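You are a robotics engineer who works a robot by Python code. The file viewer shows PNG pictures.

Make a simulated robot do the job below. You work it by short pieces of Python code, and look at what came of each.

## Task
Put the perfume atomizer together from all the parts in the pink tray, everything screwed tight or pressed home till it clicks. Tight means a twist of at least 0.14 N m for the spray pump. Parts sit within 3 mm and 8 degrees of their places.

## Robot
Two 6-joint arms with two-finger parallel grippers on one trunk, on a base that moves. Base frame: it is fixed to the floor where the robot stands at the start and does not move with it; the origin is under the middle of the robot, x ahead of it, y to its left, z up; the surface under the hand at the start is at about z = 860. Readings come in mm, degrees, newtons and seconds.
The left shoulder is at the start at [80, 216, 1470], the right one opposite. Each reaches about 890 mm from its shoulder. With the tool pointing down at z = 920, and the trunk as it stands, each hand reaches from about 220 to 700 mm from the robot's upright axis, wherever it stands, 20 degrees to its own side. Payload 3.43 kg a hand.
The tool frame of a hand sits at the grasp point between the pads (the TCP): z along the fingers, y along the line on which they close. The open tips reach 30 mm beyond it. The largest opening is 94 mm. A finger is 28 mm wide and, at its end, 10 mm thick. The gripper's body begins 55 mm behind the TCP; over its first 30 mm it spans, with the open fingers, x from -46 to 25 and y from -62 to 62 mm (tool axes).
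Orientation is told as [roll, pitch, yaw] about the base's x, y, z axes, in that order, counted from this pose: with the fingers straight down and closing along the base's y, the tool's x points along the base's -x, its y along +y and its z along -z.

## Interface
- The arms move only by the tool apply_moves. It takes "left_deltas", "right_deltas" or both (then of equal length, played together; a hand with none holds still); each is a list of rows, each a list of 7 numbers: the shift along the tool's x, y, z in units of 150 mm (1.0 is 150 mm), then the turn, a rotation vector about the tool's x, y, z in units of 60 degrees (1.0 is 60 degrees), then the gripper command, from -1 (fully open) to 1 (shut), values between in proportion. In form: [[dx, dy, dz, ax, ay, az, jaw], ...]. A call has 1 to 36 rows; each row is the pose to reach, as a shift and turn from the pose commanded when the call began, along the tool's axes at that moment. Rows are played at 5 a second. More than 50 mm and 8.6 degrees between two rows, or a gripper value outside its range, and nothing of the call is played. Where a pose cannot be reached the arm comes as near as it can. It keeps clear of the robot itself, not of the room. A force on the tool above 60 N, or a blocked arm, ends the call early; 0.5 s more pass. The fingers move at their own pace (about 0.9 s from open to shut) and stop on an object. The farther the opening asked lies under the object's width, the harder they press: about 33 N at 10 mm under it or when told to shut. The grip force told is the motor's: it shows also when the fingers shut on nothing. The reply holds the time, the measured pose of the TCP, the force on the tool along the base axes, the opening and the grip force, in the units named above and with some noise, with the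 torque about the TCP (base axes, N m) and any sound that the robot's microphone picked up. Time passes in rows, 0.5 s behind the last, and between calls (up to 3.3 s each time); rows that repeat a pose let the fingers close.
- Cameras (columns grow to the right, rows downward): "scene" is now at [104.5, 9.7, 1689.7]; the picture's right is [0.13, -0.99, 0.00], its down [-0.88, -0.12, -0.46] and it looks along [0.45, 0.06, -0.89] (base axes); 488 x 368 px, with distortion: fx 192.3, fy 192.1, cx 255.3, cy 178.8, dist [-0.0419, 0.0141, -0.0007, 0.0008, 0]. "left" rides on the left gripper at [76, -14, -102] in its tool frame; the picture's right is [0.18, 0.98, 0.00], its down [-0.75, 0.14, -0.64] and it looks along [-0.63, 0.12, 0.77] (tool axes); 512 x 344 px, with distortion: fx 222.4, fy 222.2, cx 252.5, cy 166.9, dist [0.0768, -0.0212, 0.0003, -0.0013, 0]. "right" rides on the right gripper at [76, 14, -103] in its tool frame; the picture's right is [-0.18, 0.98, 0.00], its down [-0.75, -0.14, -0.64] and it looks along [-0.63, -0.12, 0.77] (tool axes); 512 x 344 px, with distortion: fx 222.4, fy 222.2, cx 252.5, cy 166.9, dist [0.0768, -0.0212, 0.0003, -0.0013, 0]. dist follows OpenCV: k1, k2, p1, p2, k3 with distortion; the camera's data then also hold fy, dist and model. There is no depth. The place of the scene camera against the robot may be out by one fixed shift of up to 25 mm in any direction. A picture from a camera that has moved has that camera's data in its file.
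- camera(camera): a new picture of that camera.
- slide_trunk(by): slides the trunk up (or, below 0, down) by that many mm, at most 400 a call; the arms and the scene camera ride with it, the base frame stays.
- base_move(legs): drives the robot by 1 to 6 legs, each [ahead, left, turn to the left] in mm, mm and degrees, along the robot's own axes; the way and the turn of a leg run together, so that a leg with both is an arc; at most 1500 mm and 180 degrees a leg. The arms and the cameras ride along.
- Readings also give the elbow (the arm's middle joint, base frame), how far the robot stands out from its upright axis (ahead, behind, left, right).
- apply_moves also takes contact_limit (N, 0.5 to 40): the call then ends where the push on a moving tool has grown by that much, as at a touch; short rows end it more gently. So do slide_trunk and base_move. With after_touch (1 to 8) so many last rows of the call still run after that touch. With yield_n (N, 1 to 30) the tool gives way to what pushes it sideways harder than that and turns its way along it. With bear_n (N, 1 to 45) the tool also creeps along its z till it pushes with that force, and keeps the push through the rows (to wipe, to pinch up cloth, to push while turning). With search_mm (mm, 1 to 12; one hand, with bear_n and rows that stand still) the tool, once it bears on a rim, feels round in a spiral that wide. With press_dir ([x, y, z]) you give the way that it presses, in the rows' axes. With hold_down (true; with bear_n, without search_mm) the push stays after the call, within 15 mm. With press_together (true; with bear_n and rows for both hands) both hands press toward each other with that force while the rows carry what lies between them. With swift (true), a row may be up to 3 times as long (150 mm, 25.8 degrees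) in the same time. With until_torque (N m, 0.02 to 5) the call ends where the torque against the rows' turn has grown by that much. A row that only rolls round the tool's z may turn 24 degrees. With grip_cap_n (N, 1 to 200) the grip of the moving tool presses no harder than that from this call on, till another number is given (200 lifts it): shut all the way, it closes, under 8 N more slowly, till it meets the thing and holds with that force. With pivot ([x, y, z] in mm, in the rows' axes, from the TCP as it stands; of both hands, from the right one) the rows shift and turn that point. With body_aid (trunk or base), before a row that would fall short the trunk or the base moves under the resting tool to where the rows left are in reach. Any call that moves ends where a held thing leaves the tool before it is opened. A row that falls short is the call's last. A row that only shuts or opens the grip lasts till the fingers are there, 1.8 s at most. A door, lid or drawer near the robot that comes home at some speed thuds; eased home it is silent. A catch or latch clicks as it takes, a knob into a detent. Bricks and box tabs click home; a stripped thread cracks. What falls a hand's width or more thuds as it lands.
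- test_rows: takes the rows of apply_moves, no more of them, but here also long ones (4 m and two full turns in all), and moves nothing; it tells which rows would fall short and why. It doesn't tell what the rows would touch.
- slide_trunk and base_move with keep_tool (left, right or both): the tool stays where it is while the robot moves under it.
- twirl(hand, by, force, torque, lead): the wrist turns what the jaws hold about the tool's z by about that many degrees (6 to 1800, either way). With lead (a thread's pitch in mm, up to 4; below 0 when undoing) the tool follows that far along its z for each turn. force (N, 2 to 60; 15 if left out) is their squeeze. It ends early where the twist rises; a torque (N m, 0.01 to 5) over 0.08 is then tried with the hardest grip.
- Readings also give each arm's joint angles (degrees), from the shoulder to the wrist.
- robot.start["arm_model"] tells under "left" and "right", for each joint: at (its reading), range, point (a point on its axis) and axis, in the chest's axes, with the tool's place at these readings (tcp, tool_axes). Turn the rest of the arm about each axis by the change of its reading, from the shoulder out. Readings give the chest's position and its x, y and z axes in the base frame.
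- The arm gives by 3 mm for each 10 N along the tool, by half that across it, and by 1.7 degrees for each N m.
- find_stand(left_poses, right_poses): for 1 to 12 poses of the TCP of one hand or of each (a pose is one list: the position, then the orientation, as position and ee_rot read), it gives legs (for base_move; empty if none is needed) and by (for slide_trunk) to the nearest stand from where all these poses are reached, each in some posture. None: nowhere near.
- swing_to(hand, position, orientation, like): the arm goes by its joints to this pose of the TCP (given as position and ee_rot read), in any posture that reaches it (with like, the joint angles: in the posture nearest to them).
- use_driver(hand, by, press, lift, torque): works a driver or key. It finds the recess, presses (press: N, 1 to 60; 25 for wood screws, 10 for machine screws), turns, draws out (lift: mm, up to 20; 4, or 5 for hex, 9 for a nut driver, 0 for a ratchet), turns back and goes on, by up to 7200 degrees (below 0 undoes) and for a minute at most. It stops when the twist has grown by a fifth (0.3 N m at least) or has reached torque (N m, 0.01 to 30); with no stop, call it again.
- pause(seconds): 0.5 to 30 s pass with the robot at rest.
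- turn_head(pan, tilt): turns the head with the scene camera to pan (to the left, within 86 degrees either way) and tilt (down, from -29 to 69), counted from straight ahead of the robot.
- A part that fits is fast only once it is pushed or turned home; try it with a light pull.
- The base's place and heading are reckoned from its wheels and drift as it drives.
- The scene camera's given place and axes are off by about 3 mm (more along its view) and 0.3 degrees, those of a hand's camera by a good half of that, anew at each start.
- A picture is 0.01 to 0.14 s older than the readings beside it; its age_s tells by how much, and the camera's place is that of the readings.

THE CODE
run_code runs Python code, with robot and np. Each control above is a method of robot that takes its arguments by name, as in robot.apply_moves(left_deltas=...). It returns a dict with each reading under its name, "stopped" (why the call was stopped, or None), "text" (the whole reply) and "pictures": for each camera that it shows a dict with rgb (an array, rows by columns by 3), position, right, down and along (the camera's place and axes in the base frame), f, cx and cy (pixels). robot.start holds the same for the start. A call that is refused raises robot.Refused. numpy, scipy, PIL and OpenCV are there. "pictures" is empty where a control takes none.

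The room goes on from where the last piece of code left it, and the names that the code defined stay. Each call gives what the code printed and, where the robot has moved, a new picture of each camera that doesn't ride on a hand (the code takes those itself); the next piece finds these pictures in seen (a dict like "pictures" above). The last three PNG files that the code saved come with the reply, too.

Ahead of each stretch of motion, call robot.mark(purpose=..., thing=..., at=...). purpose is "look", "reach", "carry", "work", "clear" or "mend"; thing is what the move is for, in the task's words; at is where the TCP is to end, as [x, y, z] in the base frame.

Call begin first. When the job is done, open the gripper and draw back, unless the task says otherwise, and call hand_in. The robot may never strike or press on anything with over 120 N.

Request:
begin()

```text
The code runs in /workdir/runs/start0.
time: 0.0
left_position: [479.0, 259.6, 999.2]
left_ee_rot: [0.1, 0.1, 0.0]
left_contact_force: [0.2, -0.9, 0.4]
left_wrist_torque: [-0.01, 0.0, -0.01]
left_width: 94.0
left_grip_force: 0.1
left_joint angles: [6.2, 9.1, 0.0, 103.4, 0.0, -112.5, -6.2]
left_elbow: [173.5, 225.9, 1120.8]
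right_position: [411.2, -207.7, 1000.7]
right_ee_rot: [0.1, -0.2, -0.1]
right_contact_force: [0.5, -0.5, -1.4]
right_wrist_torque: [-0.02, -0.02, 0.02]
right_width: 94.0
right_grip_force: 0.1
right_joint angles: [-1.3, -1.6, 0.0, 116.3, 0.1, -114.6, 1.4]
right_elbow: [107.1, -214.8, 1104.3]
trunk travel left (down, up): [-801.0, 39.0]
robot x, y, heading: [-1.2, -1.6, 0.1]
stands out: [525.0, 332.0, 321.0, 304.0]
chest position: [0.0, 0.5, 1469.1]
chest axes: [[1.0, 0.0, -0.0002], [0.0, 1.0, 0.0], [0.0002, 0.0, 1.0]]
head pan, tilt: [7.4, 62.8]
at 0 s; pictures: scene
```

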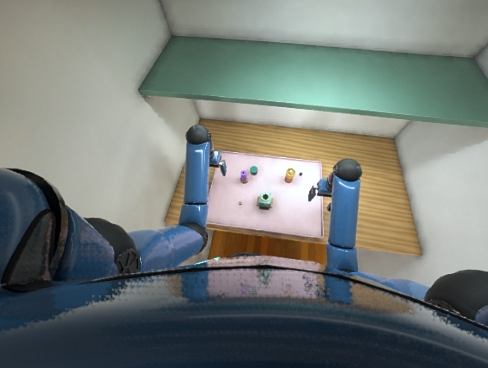

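```python
from PIL import Image
import json
def save(p,name,s=2,crop=None):
    im=Image.fromarray(p['rgb'])
    if crop: im=im.crop(crop)
    im=im.resize((im.width*s,im.height*s),Image.LANCZOS); im.save(name)
print(robot.start.keys())
print(robot.start['arm_model'])
P={}
for c in ['scene','left','right']:
    r=robot.camera(camera=c); P[c]=r['pictures'][c]
    print({k:v for k,v in P[c].items() if k!='rgb'})
save(P['scene'],'s.png',7,(190,140,350,250))
save(P['left'],'l.png',2);save(P['right'],'r.png',2)
```

```text
dict_keys(['stopped', 'text', 'time', 'left_position', 'left_ee_rot', 'left_contact_force', 'left_wrist_torque', 'left_width', 'left_grip_force', 'left_joint angles', 'left_elbow', 'right_position', 'right_ee_rot', 'right_contact_force', 'right_wrist_torque', 'right_width', 'right_grip_force', 'right_joint angles', 'right_elbow', 'trunk travel left (down, up)', 'robot x, y, heading', 'stands out', 'chest position', 'chest axes', 'head pan, tilt', 'pictures', 'arm_model'])
{'left': {'at': [6.17, 9.13, 0.0, 103.37, 0.0, -112.5, -6.17], 'range': [[-107.0, 107.0], [-66.0, 124.0], [0.0, 0.0], [2.0, 147.0], [-164.0, 164.0], [-115.0, 115.0], [-172.0, 172.0]], 'point': [[79.7, 215.6, 102.1], [79.7, 215.6, 0.2], [96.9, 217.5, -107.1], [173.3, 225.7, -351.7], [280.7, 237.3, -347.0], [479.1, 258.8, -264.3], [479.1, 258.8, -334.3]], 'axis': [[-0.0002, 0.0, 1.0], [0.1075, -0.9942, 0.0], [0.0, 0.0, 0.0], [0.1075, -0.9942, 0.0], [-0.9184, -0.0993, -0.3829], [0.1075, -0.9942, 0.0], [-0.0003, -0.0001, 1.0]], 'slides': [False, False, False, False, False, False, False], 'tcp': [479.1, 258.8, -469.3], 'tool_axes': [[-1.0, 0.0, -0.0003], [0.0, 1.0, 0.0001], [0.0003, 0.0001, -1.0]]}, 'right': {'at': [-1.32, -1.65, 0.0, 116.3, 0.08, -114.57, 1.44], 'range': [[-107.0, 107.0], [-66.0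, 124.0], [0.0, 0.0], [2.0, 147.0], [-164.0, 164.0], [-115.0, 115.0], [-172.0, 172.0]], 'point': [[79.7, -215.6, 102.1], [79.7, -215.6, 0.2], [76.6, -215.7, -108.5], [106.4, -215.0, -363.1], [214.1, -212.5, -354.4], [410.3, -208.0, -264.3], [410.4, -207.9, -334.3]], 'axis': [[0.0002, 0.0, -1.0], [0.0231, -0.9997, 0.0], [0.0, 0.0, 0.0], [0.0231, -0.9997, 0.0], [0.9085, 0.021, 0.4173], [0.0237, -0.9997, -0.0013], [0.0016, 0.0013, -1.0]], 'slides': [False, False, False, False, False, False, False], 'tcp': [410.7, -207.7, -469.3], 'tool_axes': [[-1.0, 0.0014, -0.0016], [0.0014, 1.0, 0.0013], [0.0016, 0.0013, -1.0]]}}
{'position': array([ 104.5,    9.7, 1689.7]), 'right': array([ 0.1295, -0.9916,  0.    ]), 'down': array([-0.8818, -0.1152, -0.4573]), 'along': array([ 0.4534,  0.0592, -0.8893]), 'f': 192.3, 'cx': 255.3, 'cy': 178.8, 'fy': 192.1, 'dist': array([-0.0419,  0.0141, -0.0007,  0.0008,  0.    ]), 'model': 'radial', 'age_s': 0.034}
{'position': array([ 402.1,  244.6, 1102.4]), 'right': array([-1.830e-01,  9.831e-01, -9.000e-04]), 'down': array([0.7536, 0.1409, 0.6421]), 'along': array([ 0.6314,  0.1169, -0.7667]), 'f': 222.4, 'cx': 252.5, 'cy': 166.9, 'fy': 222.2, 'dist': array([ 0.0768, -0.0212,  0.0003, -0.0013,  0.    ]), 'model': 'radial', 'age_s': 0.04}
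{'position': array([ 335.5, -193.5, 1099.9]), 'right': array([0.1865, 0.9824, 0.0014]), 'down': array([ 0.7524, -0.1438,  0.6429]), 'along': array([ 0.6318, -0.1188, -0.766 ]), 'f': 222.4, 'cx': 252.5, 'cy': 166.9, 'fy': 222.2, 'dist': array([ 0.0768, -0.0212,  0.0003, -0.0013,  0.    ]), 'model': 'radial', 'age_s': 0.04}
at 0 s; pictures: s.png, l.png, r.png
```

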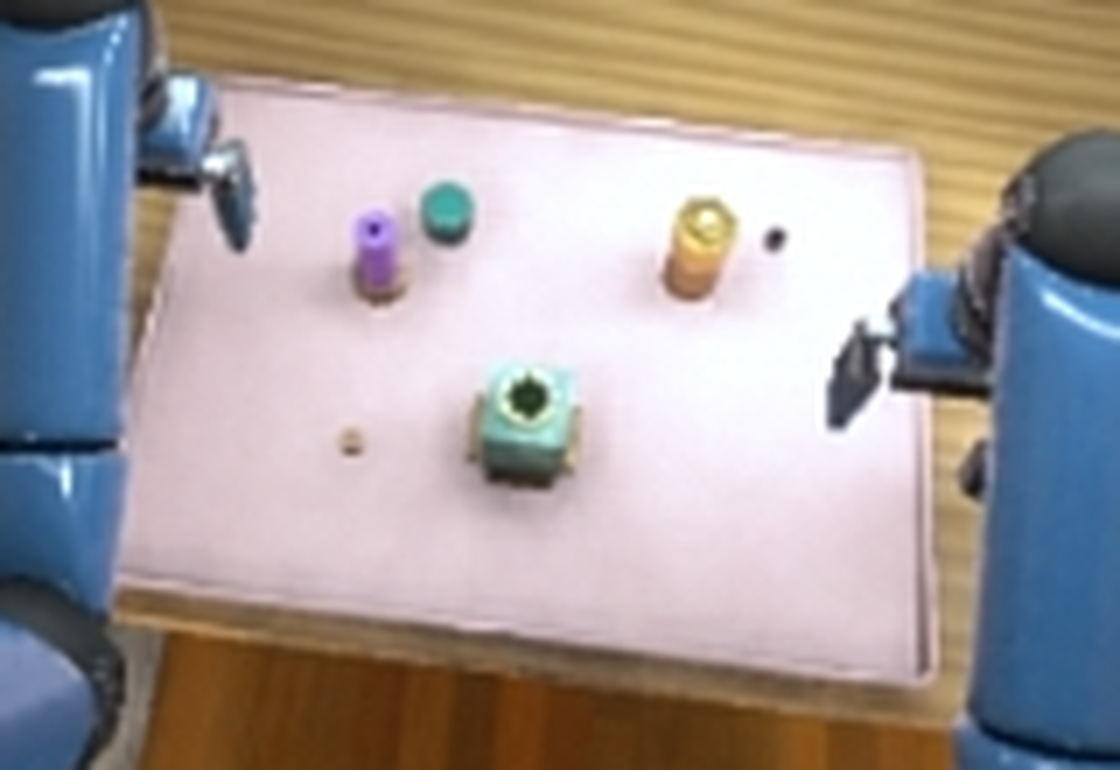

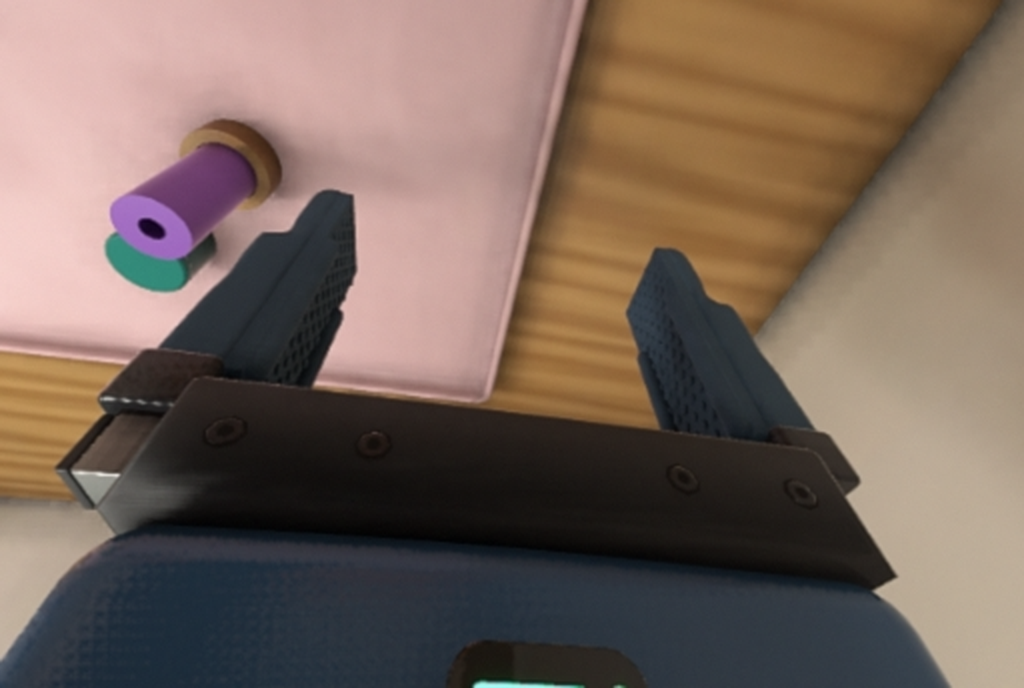

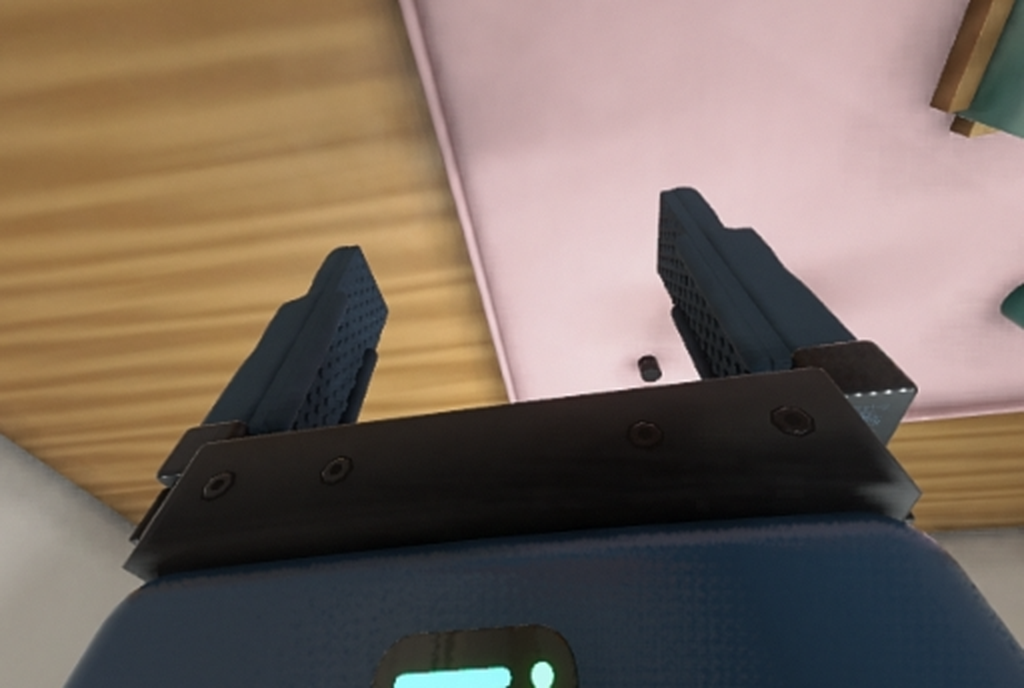

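```python
import cv2
from scipy.spatial.transform import Rotation as Rot
def KD(p): return np.array([[p['f'],0,p['cx']],[0,p.get('fy',p['f']),p['cy']],[0,0,1.]]),np.array(p['dist'],float)
def CR(p):
    M=np.array([p['right'],p['down'],p['along']],float)
    u,s,vt=np.linalg.svd(M); return u@vt
def ray(p,u,v):
    K,D=KD(p); q=cv2.undistortPoints(np.array([[[u,v]]],float),K,D)[0,0]
    d=CR(p).T@np.array([q[0],q[1],1]); return np.array(p['position'],float),d/np.linalg.norm(d)
def onz(p,u,v,z):
    o,d=ray(p,u,v); return o+d*(z-o[2])/d[2]
def proj(p,X):
    K,D=KD(p); X=np.atleast_2d(np.array(X,float)); c=(X-p['position'])@CR(p).T
    return cv2.projectPoints(c,np.zeros(3),np.zeros(3),K,D)[0][:,0]
def tri(obs):
    A=np.zeros((3,3));b=np.zeros(3)
    for p,u,v in obs:
        o,d=ray(p,u,v); M=np.eye(3)-np.outer(d,d); A+=M;b+=M@o
    X=np.linalg.solve(A,b); return X,[ (proj(p,X)[0]-[u,v]).round(1) for p,u,v in obs]
def avg(c,n=6):
    ps=[robot.camera(camera=c)['pictures'][c] for i in range(n)]
    p=dict(ps[-1]); p['rgb']=np.clip(np.mean([q['rgb'].astype(float) for q in ps],0)+.5,0,255).astype(np.uint8)
    for k in ['position','right','down','along']: p[k]=np.mean([q[k] for q in ps],0)
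    return p
S0=avg('scene',10);L0=avg('left');R0=avg('right')
save(S0,'s.png',12,(225,155,315,220))
def sc(x,y): return 190+(x+.5)/7-.5,140+(y+.5)/7-.5
for n,(x,y) in dict(purple_base=(380,282),green=(447,222),orange_base=(690,278),black=(775,241),tan=(351,444),bottle=(525,445),trayFR=(922,150),trayNR=(935,685),trayNL=(115,578)).items():
    print(n,onz(S0,*sc(x,y),862).round(0))
print(tri([(S0,*sc(375,229)),(L0,151/2,228/2)]))
print(tri([(S0,*sc(447,207)),(L0,146/2,260/2)]))
print(tri([(S0,*sc(775,238)),(R0,650/2,369/2)]))
save(L0,'l.png',6,(30,40,170,160))
save(R0,'r.png',5,(300,0,512,220))
```

```text
purple_base [514. 119. 862.]
green [567.  79. 862.]
orange_base [544. -93. 862.]
black [ 581. -151.  862.]
tan [394. 119. 862.]
bottle [408.   7. 862.]
trayFR [ 671. -256.  862.]
trayNR [ 288. -255.  862.]
trayNL [288. 250. 862.]
(array([516.25309618, 118.86180019, 930.2789782 ]), [array([0. , 0.2]), array([0.1, 1.3])])
(array([564.58110006,  78.8675776 , 886.54715855]), [array([0., 0.]), array([0. , 0.2])])
(array([ 562.58292455, -141.21115342,  889.87264344]), [array([-0.9,  0.8]), array([-2.3,  3.7])])
at 0 s; pictures: s.png, l.png, r.png
```

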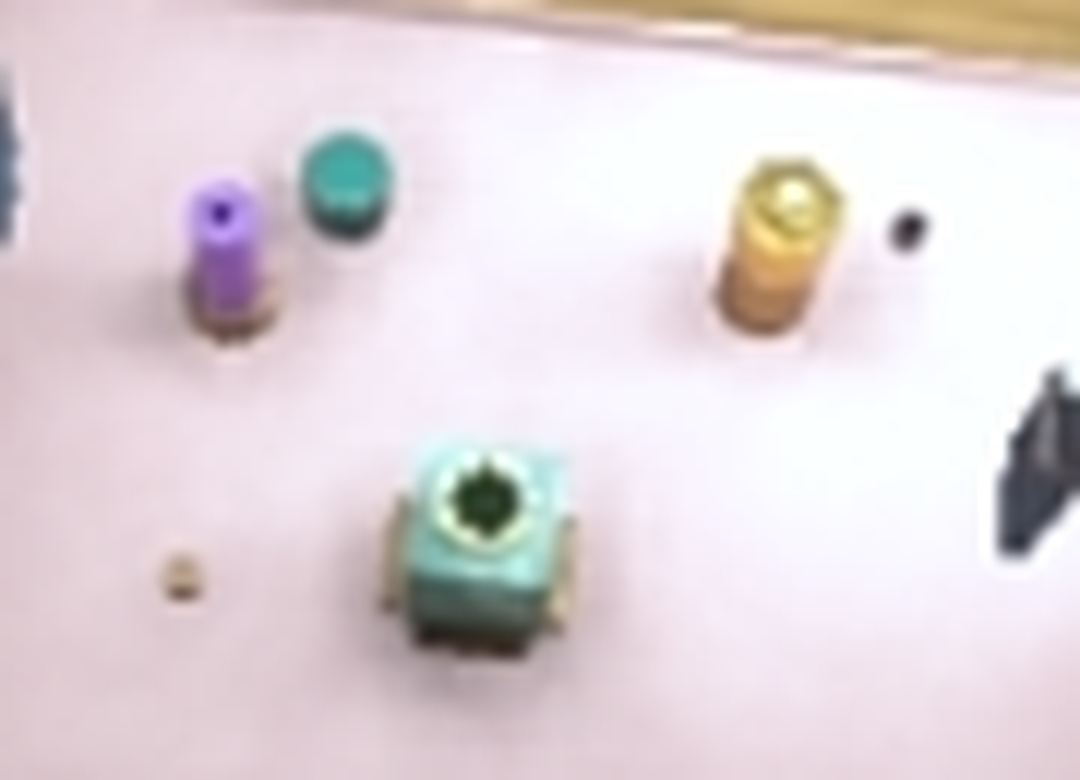

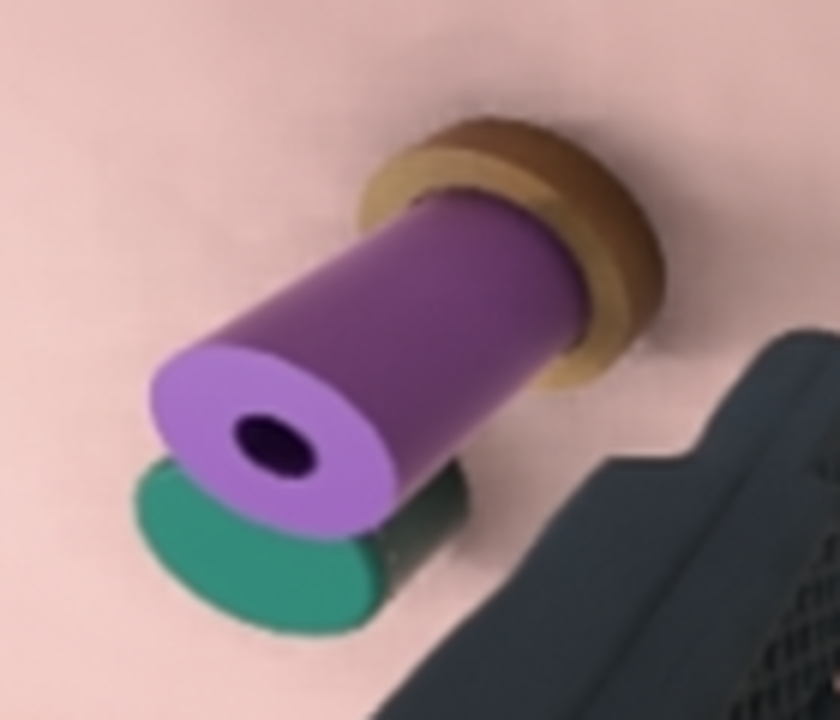

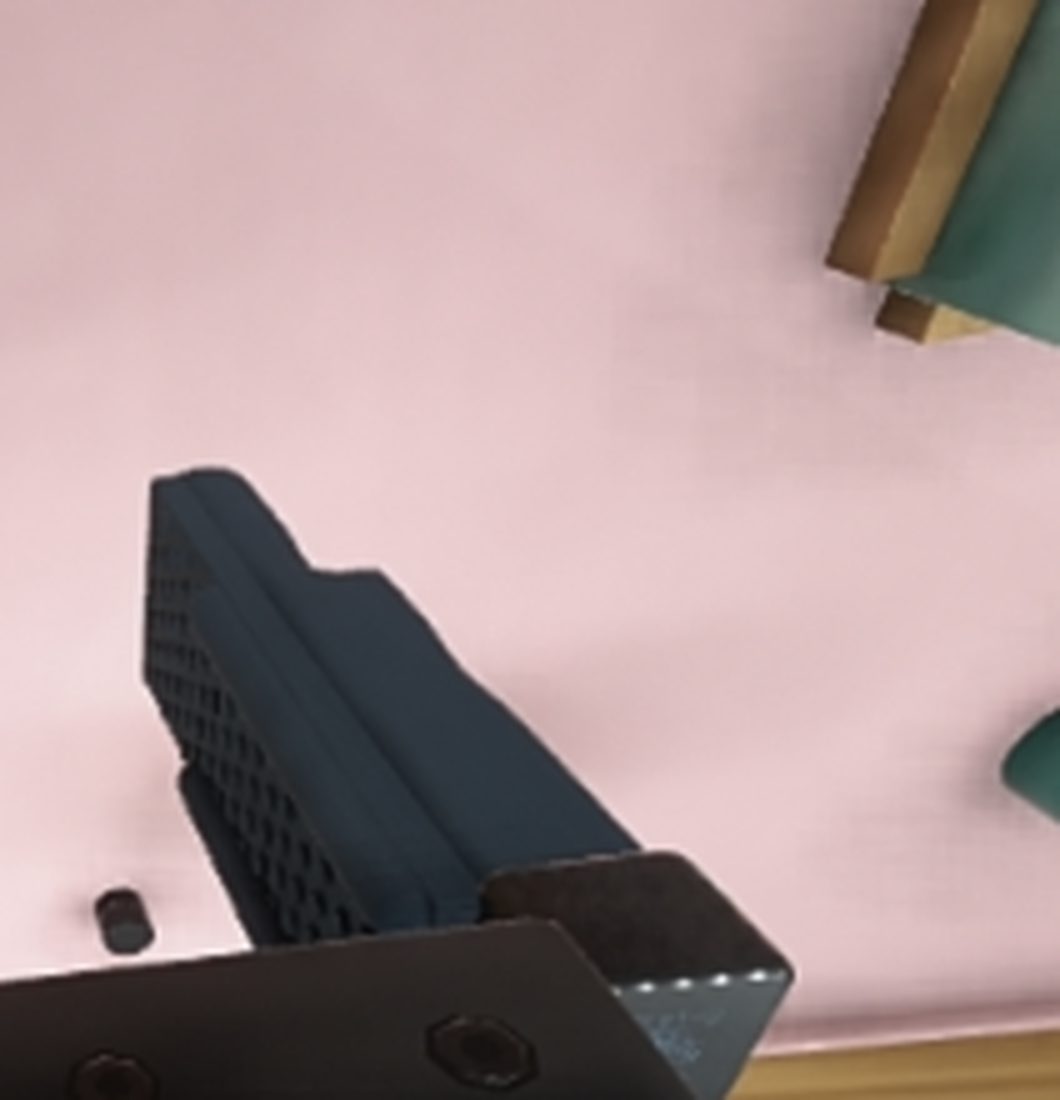

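```python
save(S0,'s.png',3)
for uv in [(200,119),(300,129),(395,139),(165,222),(421,255)]: print(uv,onz(S0,*uv,858).round())
for uv in [(172,37),(320,45),(475,57)]:
    o,d=ray(S0,*uv)
    for xw in [800,830]: print(uv,(o+d*(xw-o[0])/d[0]).round())
for uv in [(140,90),(300,103),(480,120)]:
    for z in [1150,1200,1250,1300]: print(uv,onz(S0,*uv,z).round())
```

```text
(200, 119) [876. 436. 858.]
(300, 129) [ 874. -144.  858.]
(395, 139) [ 875. -672.  858.]
(165, 222) [264. 432. 858.]
(421, 255) [ 265. -659.  858.]
(172, 37) [ 800.  394. 1334.]
(172, 37) [ 830.  411. 1318.]
(320, 45) [ 800. -113. 1340.]
(320, 45) [ 830. -119. 1325.]
(475, 57) [ 800. -597. 1340.]
(475, 57) [ 830. -623. 1325.]
(140, 90) [ 737.  587. 1150.]
(140, 90) [ 679.  534. 1200.]
(140, 90) [ 620.  480. 1250.]
(140, 90) [ 561.  427. 1300.]
(300, 103) [ 741.  -87. 1150.]
(300, 103) [ 682.  -78. 1200.]
(300, 103) [ 623.  -69. 1250.]
(300, 103) [ 564.  -60. 1300.]
(480, 120) [ 746. -784. 1150.]
(480, 120) [ 686. -710. 1200.]
(480, 120) [ 627. -637. 1250.]
(480, 120) [ 568. -563. 1300.]
at 0 s; pictures: s.png
```

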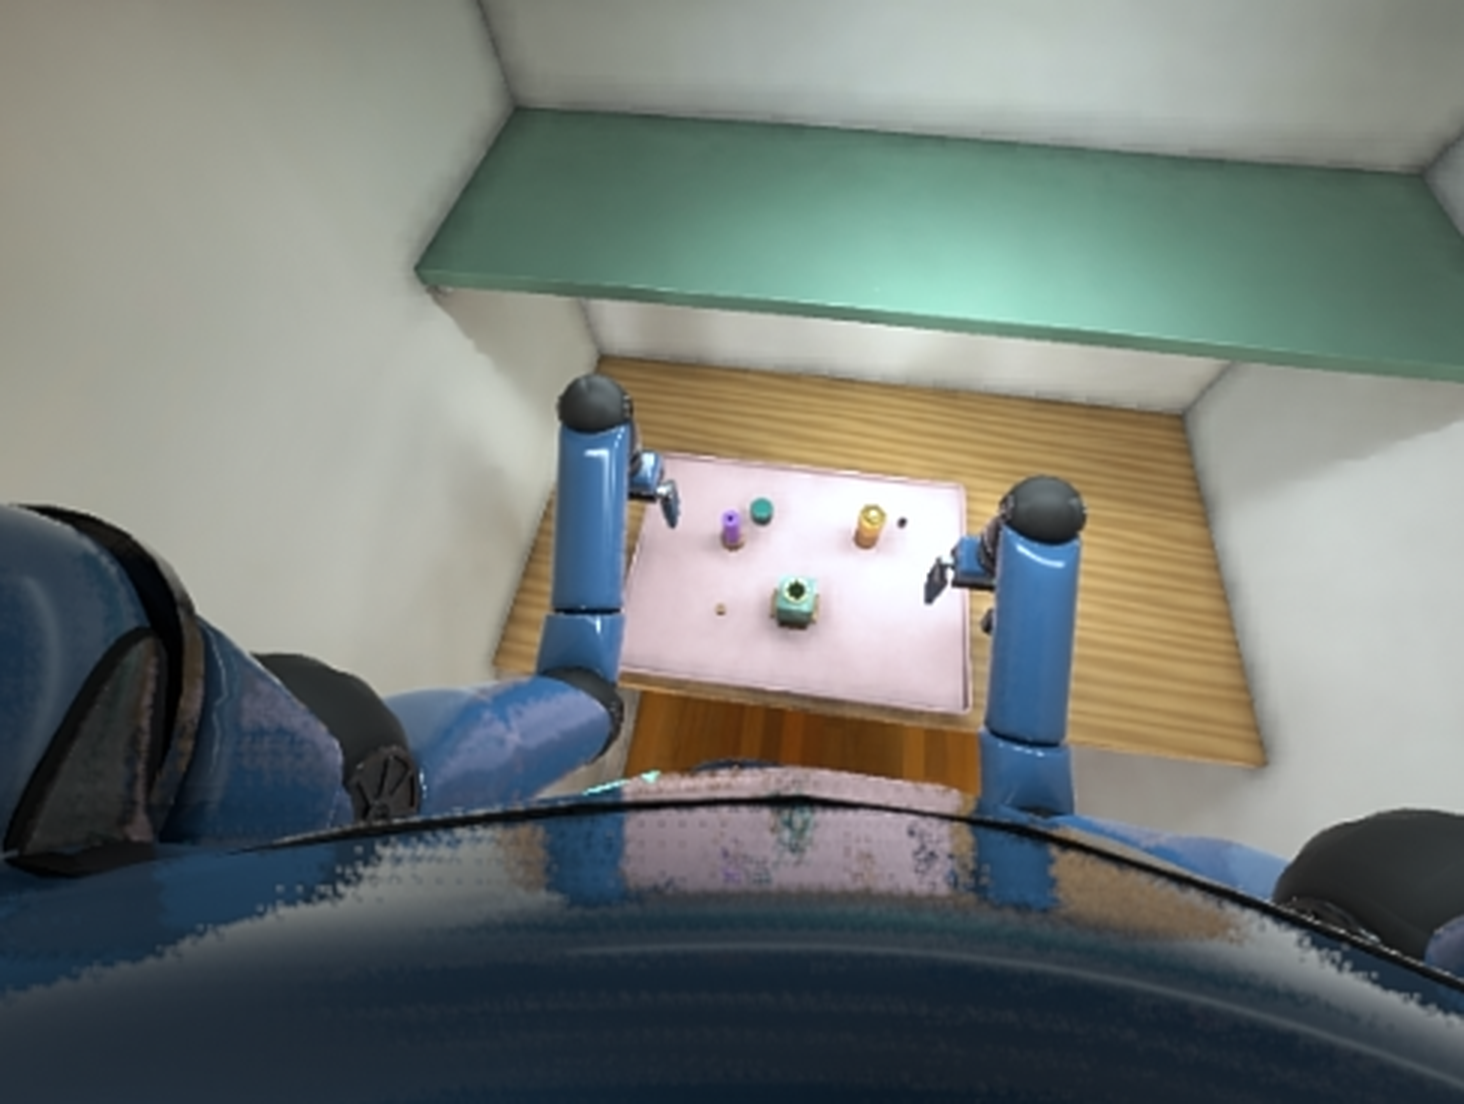

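```python
RD=np.diag([-1.,1,-1])
def RM(e): return Rot.from_euler('xyz',e,degrees=True).as_matrix()@RD
def EU(R): return Rot.from_matrix(R@RD).as_euler('xyz',degrees=True)
ST={'last':robot.start}
def state(n=4):
    rs=[robot.camera(camera='scene') for i in range(n)]
    return rs
print(robot.camera(camera='scene').keys())
CMD={h:(np.array(robot.start[h+'_position'],float),RM(robot.start[h+'_ee_rot'])) for h in ['left','right']}
JAW={'left':-1.,'right':-1.}
def jaw(w): return float(np.clip(1-2*w/94.,-1,1))
def show(r,hs=('left','right')):
    print('t',r['time'],'stopped:',r['stopped'])
    for h in hs: print(' ',h,r[h+'_position'],r[h+'_ee_rot'],'F',r[h+'_contact_force'],'T',r[h+'_wrist_torque'],'w',r[h+'_width'],'g',r[h+'_grip_force'],'q',r[h+'_joint angles'])
    ex=[l for l in r['text'].split('\n') if not l.startswith(('left_','right_','time','robot x','stands','chest ax','head','trunk'))]
    print(' ',ex)
def rows_from(h,poses):
    p0,R0_=CMD[h]; out=[]
    for p,R,j in poses:
        out.append([*(R0_.T@(np.array(p)-p0)/150),*(Rot.from_matrix(R0_.T@R).as_rotvec(degrees=True)/60),j])
    return [[float(x) for x in r] for r in out]
def path(h,wps,n,w=None,ease=True,blend=0):
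    # wps: list of positions or (pos,euler); smooth polyline; w: opening in mm asked from the first row on
    p0,R0_=CMD[h]; Ps=[p0];Re=R0_
    for q in wps:
        if len(q)==2: Ps.append(np.array(q[0],float)); Re=RM(q[1]) if np.ndim(q[1])==1 else q[1]
        else: Ps.append(np.array(q,float))
    Ps=np.array(Ps); L=np.r_[0,np.cumsum(np.linalg.norm(np.diff(Ps,axis=0),axis=1)+1e-6)]
    rv=Rot.from_matrix(R0_.T@Re).as_rotvec(); out=[]
    j=JAW[h] if w is None else jaw(w)
    at=lambda s:np.array([np.interp(s,L,Ps[:,k]) for k in range(3)])
    for i in range(1,n+1):
        t=i/n; s=(0.5*t+0.5*(3*t*t-2*t**3)) if ease else t
        d=s*L[-1]; b=min(blend,d,L[-1]-d)
        p=np.mean([at(d+x*b) for x in np.linspace(-1,1,9)],0)
        out.append((p,R0_@Rot.from_rotvec(rv*s).as_matrix(),j))
    return out
def sync(r,hs=('left','right')):
    for h in hs: CMD[h]=(np.array(r[h+'_position'],float),RM(r[h+'_ee_rot']))
def play(left=None,right=None,quiet=False,**kw):
    a={};hs=[]
    for h,ps in (('left',left),('right',right)):
        if ps: a[h+'_deltas']=rows_from(h,ps);hs.append(h)
    r=robot.apply_moves(**a,**kw); ST['last']=r
    for h,ps in (('left',left),('right',right)):
        if ps:
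            JAW[h]=ps[-1][2]
            if r['stopped'] or 'bear_n' in kw or 'yield_n' in kw: sync(r,[h])
            else: CMD[h]=(np.array(ps[-1][0],float),ps[-1][1])
    if not quiet: show(r,hs)
    return r
def test(left=None,right=None):
    a={}
    for h,ps in (('left',left),('right',right)):
        if ps: a[h+'_deltas']=rows_from(h,ps)
    print(robot.test_rows(**a)['text'])
pl=path('left',[((435,125,1000),(0,0,0))],7); pr=path('right',[((490,-110,1003),(0,0,0))],7)
test(pl,pr)
```

```text
dict_keys(['stopped', 'text', 'taken', 'pictures'])
every row is in reach
at 0 s; pictures: scene
```

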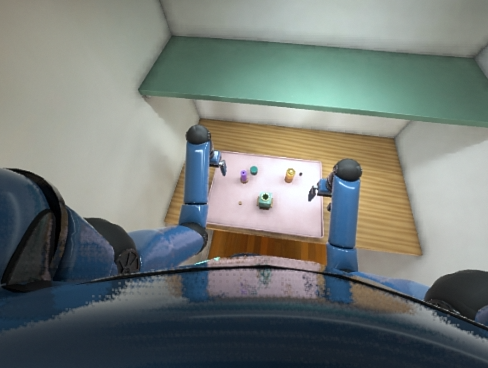

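```python
robot.mark(purpose='look',thing='atomizer parts in the pink tray',at=[435,125,1000])
r=play(pl,pr)
L1=avg('left');R1=avg('right')
save(L1,'l.png',3);save(R1,'r.png',3)
```

```text
t 1.9 stopped: None
  left [435.6, 126.0, 1000.0] [0.2, 0.1, 0.0] F [-0.5, -0.1, 0.4] T [-0.02, -0.02, 0.03] w 94.0 g 0.1 q [-14.3, 3.8, 0.0, 110.2, -0.1, -114.0, 14.2]
  right [489.6, -109.0, 1001.7] [0.0, -0.1, -0.1] F [0.6, 0.4, 0.0] T [0.0, 0.01, -0.02] w 94.0 g 0.1 q [-14.5, 12.5, 0.0, 99.2, 0.0, -111.7, 14.7]
  ["left joints allow a turn about the tool's z of: [180.0, -150.0]", "right joints allow a turn about the tool's z of: [150.0, -180.0]", 'chest position: [0.1, 0.6, 1469.1]']
at 2 s; pictures: scene, l.png, r.png
```

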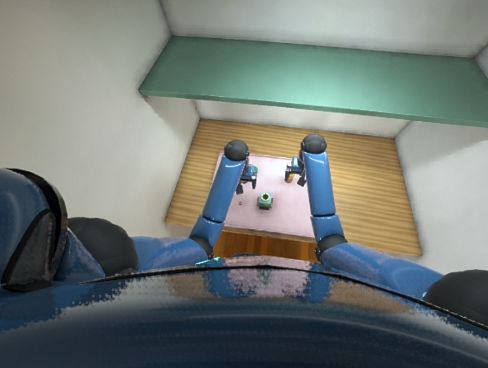

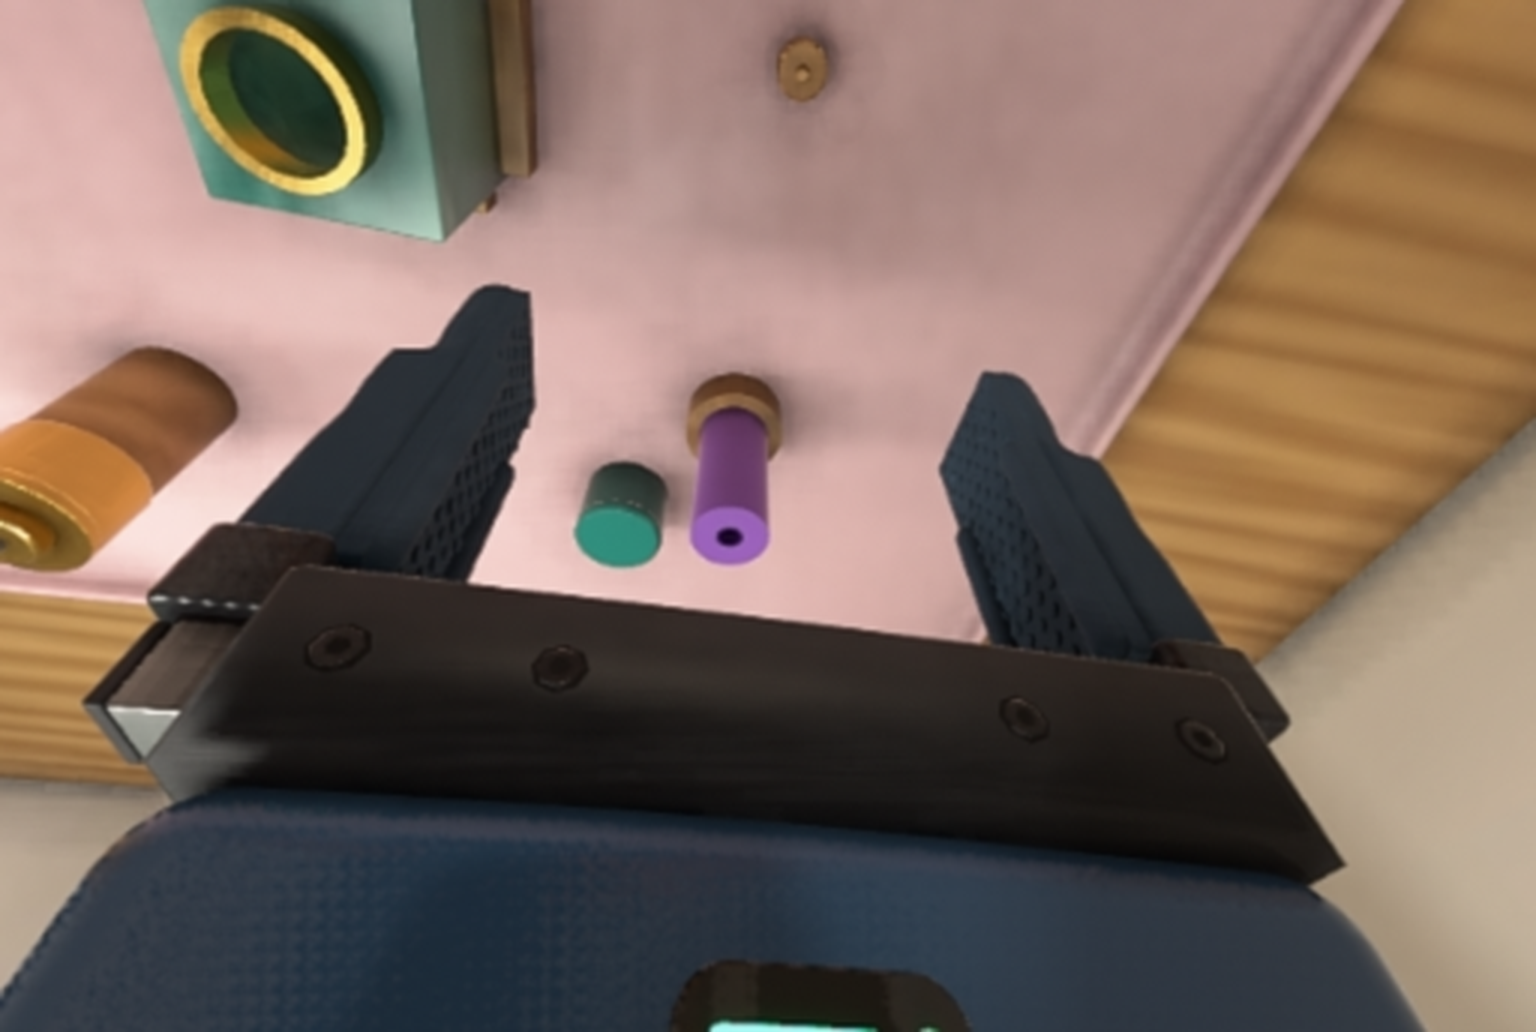

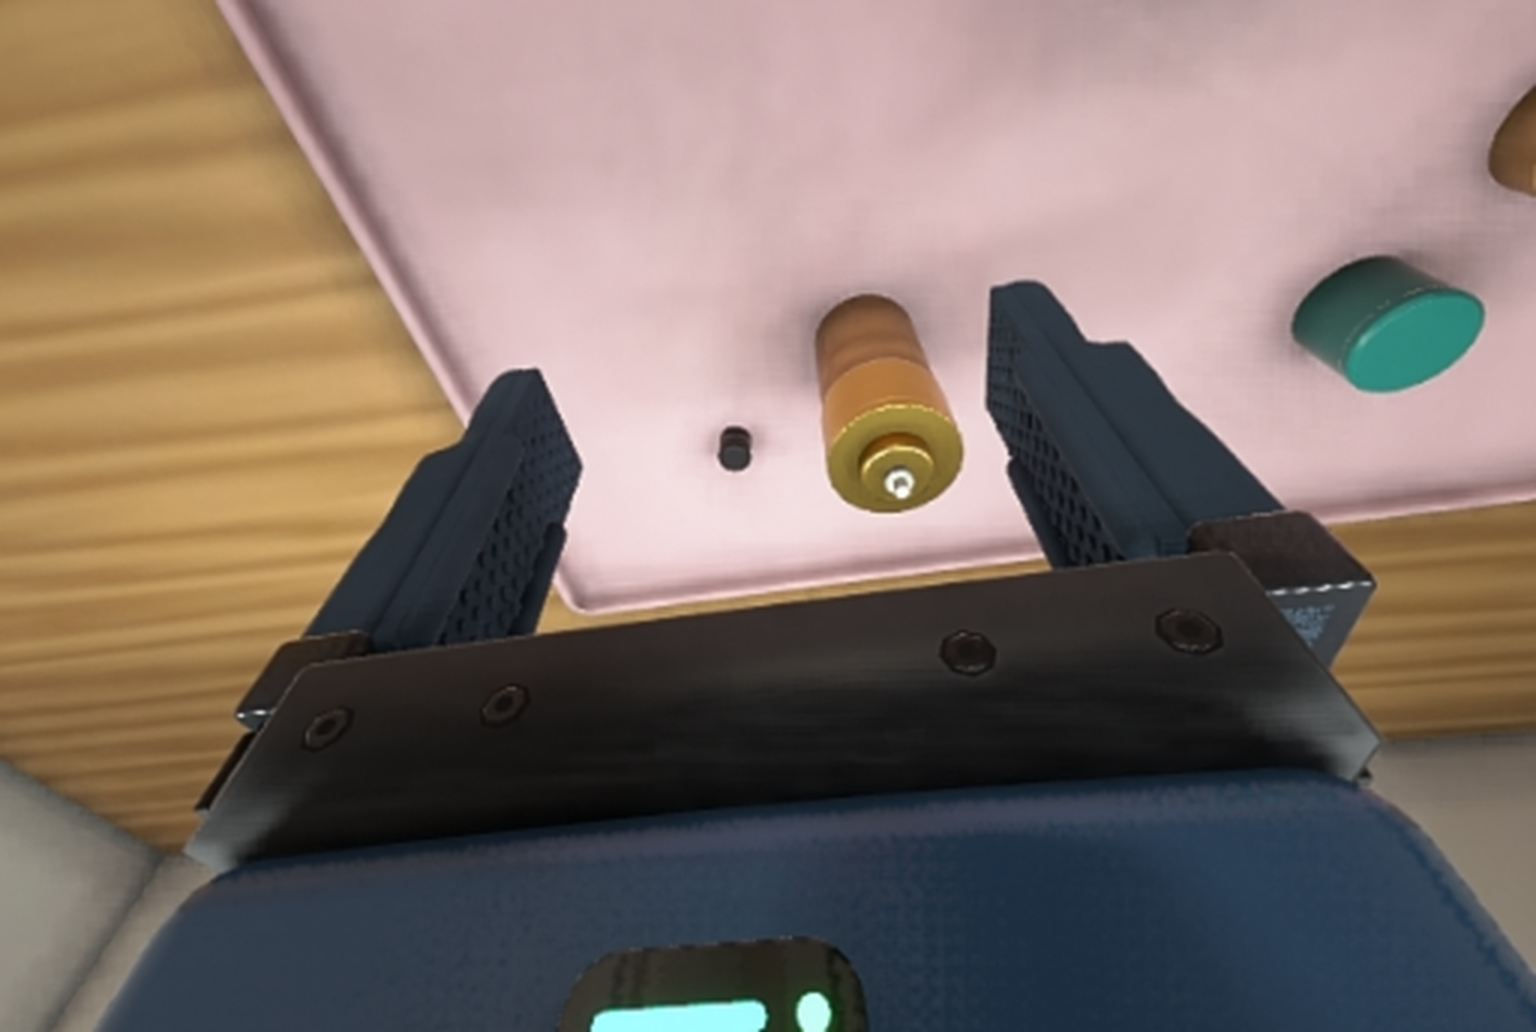

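```python
L1=avg('left',16);R1=avg('right',16)
save(L1,'a.png',20,(245,0,290,45));save(R1,'b.png',10,(230,90,335,180));save(L1,'c.png',7,(40,0,190,90))
```

```text
at 2 s; pictures: a.png, b.png, c.png
```

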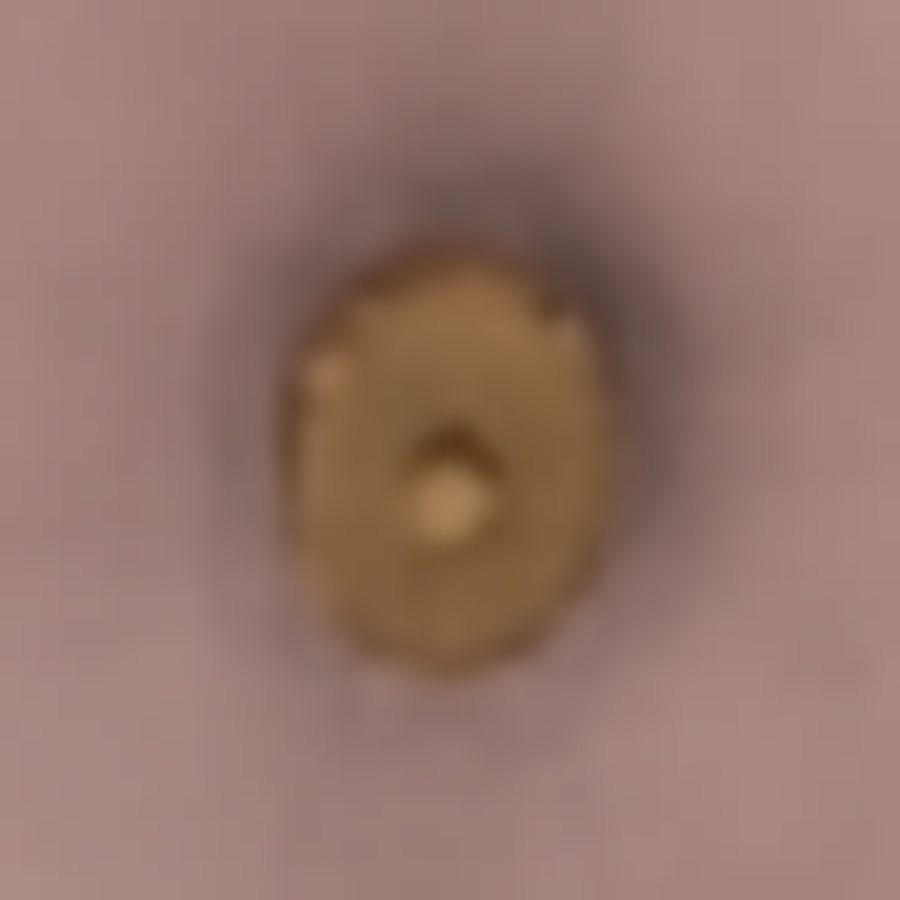

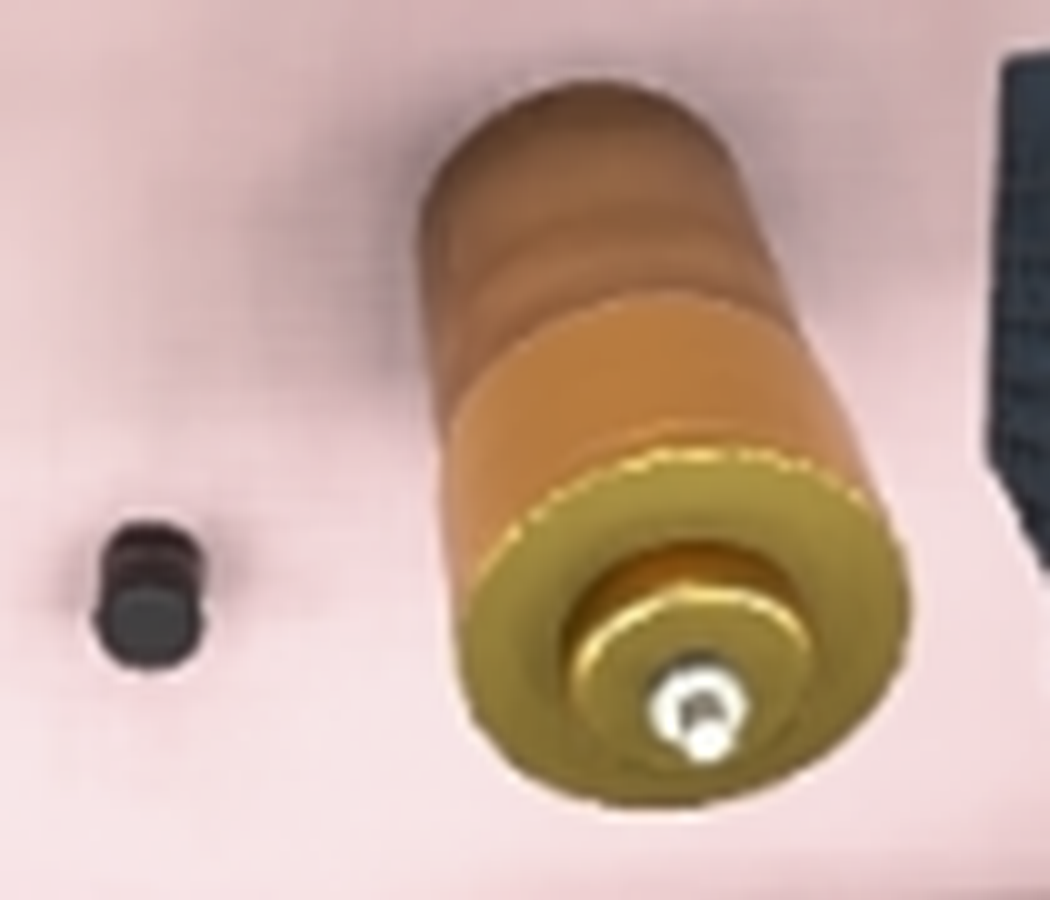

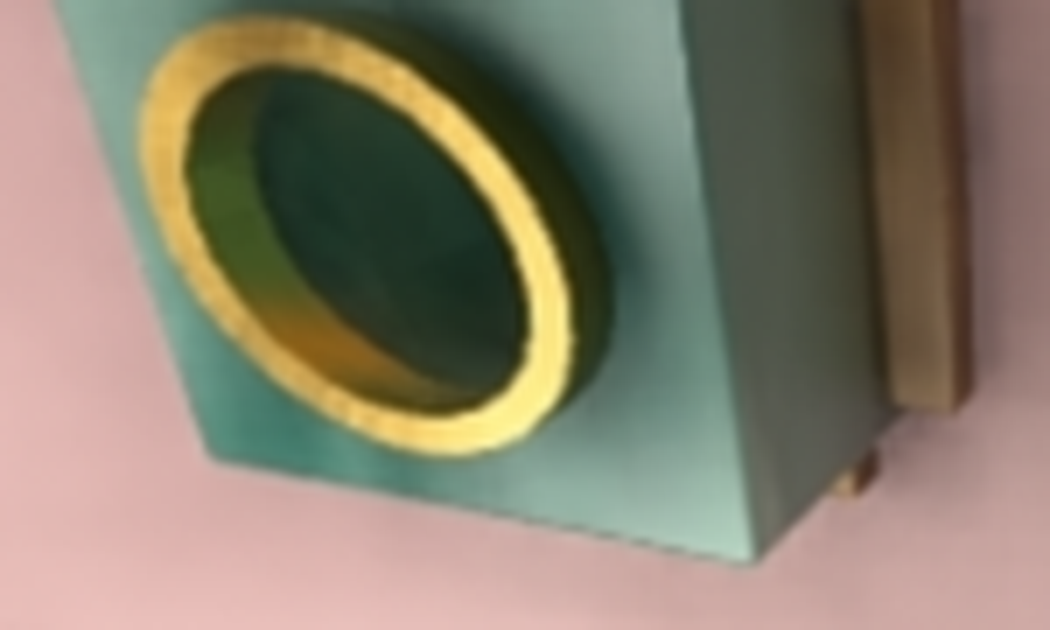

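```python
from scipy.optimize import least_squares
from scipy.ndimage import map_coordinates,gaussian_filter
from PIL import ImageDraw
def circ(c,r,a,R=np.eye(3)): return np.array(c)+r*np.c_[np.cos(a),np.sin(a),0*a]@R.T
def edges(p,c,r,arc=(0,360),n=48,w=2.5,R=np.eye(3)):
    a=np.radians(np.linspace(*arc,n,endpoint=False)); uv=proj(p,circ(c,r,a,R)); t=proj(p,circ(c,r,a+.01,R))-uv
    nn=np.c_[t[:,1],-t[:,0]]; nn/=np.linalg.norm(nn,axis=1)[:,None]
    s=np.arange(-w,w+.01,.1); im=p['rgb'].astype(float); out=[]
    for q,m in zip(uv,nn):
        pts=q+s[:,None]*m
        if pts.min()<1 or pts[:,0].max()>im.shape[1]-2 or pts[:,1].max()>im.shape[0]-2: continue
        v=np.array([map_coordinates(im[...,k],[pts[:,1],pts[:,0]],order=1) for k in range(3)])
        g=np.linalg.norm(gaussian_filter(np.gradient(v,axis=1),(0,4),mode='nearest'),axis=0); i=g.argmax()
        if 1<i<len(s)-2 and g[i]>.5: out.append(pts[i])
    return np.array(out)
def rays(p,uv):
    K,D=KD(p); q=cv2.undistortPoints(np.array(uv,float).reshape(-1,1,2),K,D)[:,0]
    return np.c_[q,np.ones(len(q))]@CR(p)
def cres(p,E,c,r):
    d=rays(p,E); o=np.array(p['position']); X=o+d*((c[2]-o[2])/d[:,2])[:,None]
    return np.linalg.norm(X[:,:2]-c[:2],axis=1)-r
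def fitc(views,c,r,fix={},it=4,w=2.5,verbose=True):
    x=np.array([*c,r],float); free=[i for i in range(4) if i not in fix]
    for i,v in fix.items(): x[i]=v
    for k in range(it):
        Es=[edges(p,x[:3],x[3],arc,w=w if k<2 else 1.5) for p,arc in views]
        def f(y):
            z=x.copy(); z[free]=y
            return np.concatenate([cres(p,E,z[:3],z[3]) for (p,_),E in zip(views,Es)])
        s=least_squares(f,x[free],loss='soft_l1',f_scale=.3); x[free]=s.x
    if verbose: print(x.round(2),'rms',np.sqrt(np.mean(s.fun**2)).round(2),[len(E) for E in Es])
    return x
def over(p,name,circles=[],pts=[],s=8,crop=None,lines=[]):
    if crop is None:
        al=np.vstack([proj(p,circ(c[:3],c[3],np.linspace(0,6.3,20))) for c in circles]); lo=al.min(0)-12;hi=al.max(0)+12
        crop=(int(max(lo[0],0)),int(max(lo[1],0)),int(min(hi[0],512)),int(min(hi[1],344)))
    im=Image.fromarray(p['rgb']).crop(crop); im=im.resize((im.width*s,im.height*s),Image.BICUBIC); d=ImageDraw.Draw(im)
    T=lambda uv:(uv-crop[:2]+.5)*s
    for c in circles:
        for q in T(proj(p,circ(c[:3],c[3],np.linspace(0,2*np.pi,60)))): d.ellipse([q[0]-1,q[1]-1,q[0]+1,q[1]+1],fill=(255,0,0))
    for X in pts:
        q=T(proj(p,X))[0]; d.ellipse([q[0]-3,q[1]-3,q[0]+3,q[1]+3],fill=(0,0,255))
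    for A,B in lines:
        d.line([tuple(q) for q in T(proj(p,np.linspace(A,B,10)))],fill=(0,120,255))
    im.save(name); return crop
k3=lambda x,y:((x+.5)/3-.5,(y+.5)/3-.5)
vt=tri([(L1,*k3(730,536)),(L0,30+276/6-.5,40+446/6-.5)]);print('vial top',vt)
ct=tri([(L1,*k3(618,536)),(R1,*k3(1415,340))]);print('cap top',ct)
bt=tri([(R1,230+148/10-.5,90+627/10-.5),(R0,300+129/5-.5,935/5-.5)]);print('button',bt)
nk=tri([(L1,40+360/7-.5,240/7-.5),(S0,225+487/12-.5,155+500/12-.5)]);print('neck',nk)
pm=tri([(R1,230+708/10-.5,90+741/10-.5),(S0,225+792/12-.5,155+200/12-.5)]);print('stem',pm)
F=(0,360)
VT=fitc([(L0,F),(L1,F)],vt[0],12.5)
CT=fitc([(L1,F),(R1,F)],ct[0],16)
```

```text
vial top (array([505.31150569, 129.7080572 , 944.64976042]), [array([-0. ,  0.1]), array([ 0.1, -0.1])])
cap top (array([553.68500045,  89.24541017, 900.27128601]), [array([-0. , -0.4]), array([0.2, 0.5])])
button (array([ 569.77294898, -135.83775236,  881.42570739]), [array([ 0.2, -0.4]), array([-0.2,  0.4])])
neck (array([413.56111119,   9.0011281 , 924.32909371]), [array([-0.7,  5.4]), array([-0.2,  0.8])])
stem (array([515.98703856, -83.58510337, 985.54411295]), [array([-2.3,  3.6]), array([-0.5,  0.5])])
[505.68 129.51 944.5   12.95] rms 0.23 [46, 47]
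[554.97  89.24 899.9   17.8 ] rms 0.46 [36, 45]
at 2 s; pictures: none, as the robot has not moved
```

```python
s12=lambda x,y:(225+(x+.5)/12-.5,155+(y+.5)/12-.5)
obs=[(VT[:3],s12(222,212)),(CT[:3],s12(347,175)),(bt[0],s12(909,226))]
def f(d):
    p=dict(S0);p['position']=S0['position']+d
    return np.r_[np.concatenate([proj(p,X)[0]-uv for X,uv in obs]),d*0.01]
s=least_squares(f,np.zeros(3));print(s.x,s.fun.round(2))
SD=s.x;S0c=dict(S0);S0c['position']=S0['position']+SD
nk=tri([(L1,40+360/7-.5,240/7-.5),(S0c,*s12(487,500))]);print('neck',nk)
pm=tri([(R1,230+708/10-.5,90+741/10-.5),(S0c,*s12(792,198))]);print('stem',pm)
tn=tri([(L1,245+450/20-.5,470/20-.5),(S0c,*s12(183,575))]);print('tan',tn)
print('fence',tri([(R0,300+826/5-.5,264/5-.5),(S0c,*s12(578,520))]))
save(L1,'a.png',12,(0,105,90,200))
save(L1,'b.png',12,(185,115,270,195))
save(R1,'c.png',12,(420,15,512,140))
```

```text
[-4.938939   11.55262859  2.45062291] [-0.05  0.15  0.07 -0.22 -0.02  0.07 -0.05  0.12  0.02]
neck (array([405.65618929,  19.80477034, 941.33722836]), [array([-0.1,  0.8]), array([-0. ,  0.1])])
stem (array([529.57746253, -78.47929089, 964.2735552 ]), [array([ 1. , -1.7]), array([ 0.3, -0.2])])
tan (array([385.67119961, 128.8370554 , 882.31879107]), [array([-0.6,  0. ]), array([-0.1,  0. ])])
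fence (array([428.66770893, -15.60148043, 872.41277152]), [array([-0.3,  2.2]), array([-0. ,  0.4])])
at 2 s; pictures: a.png, b.png, c.png
```

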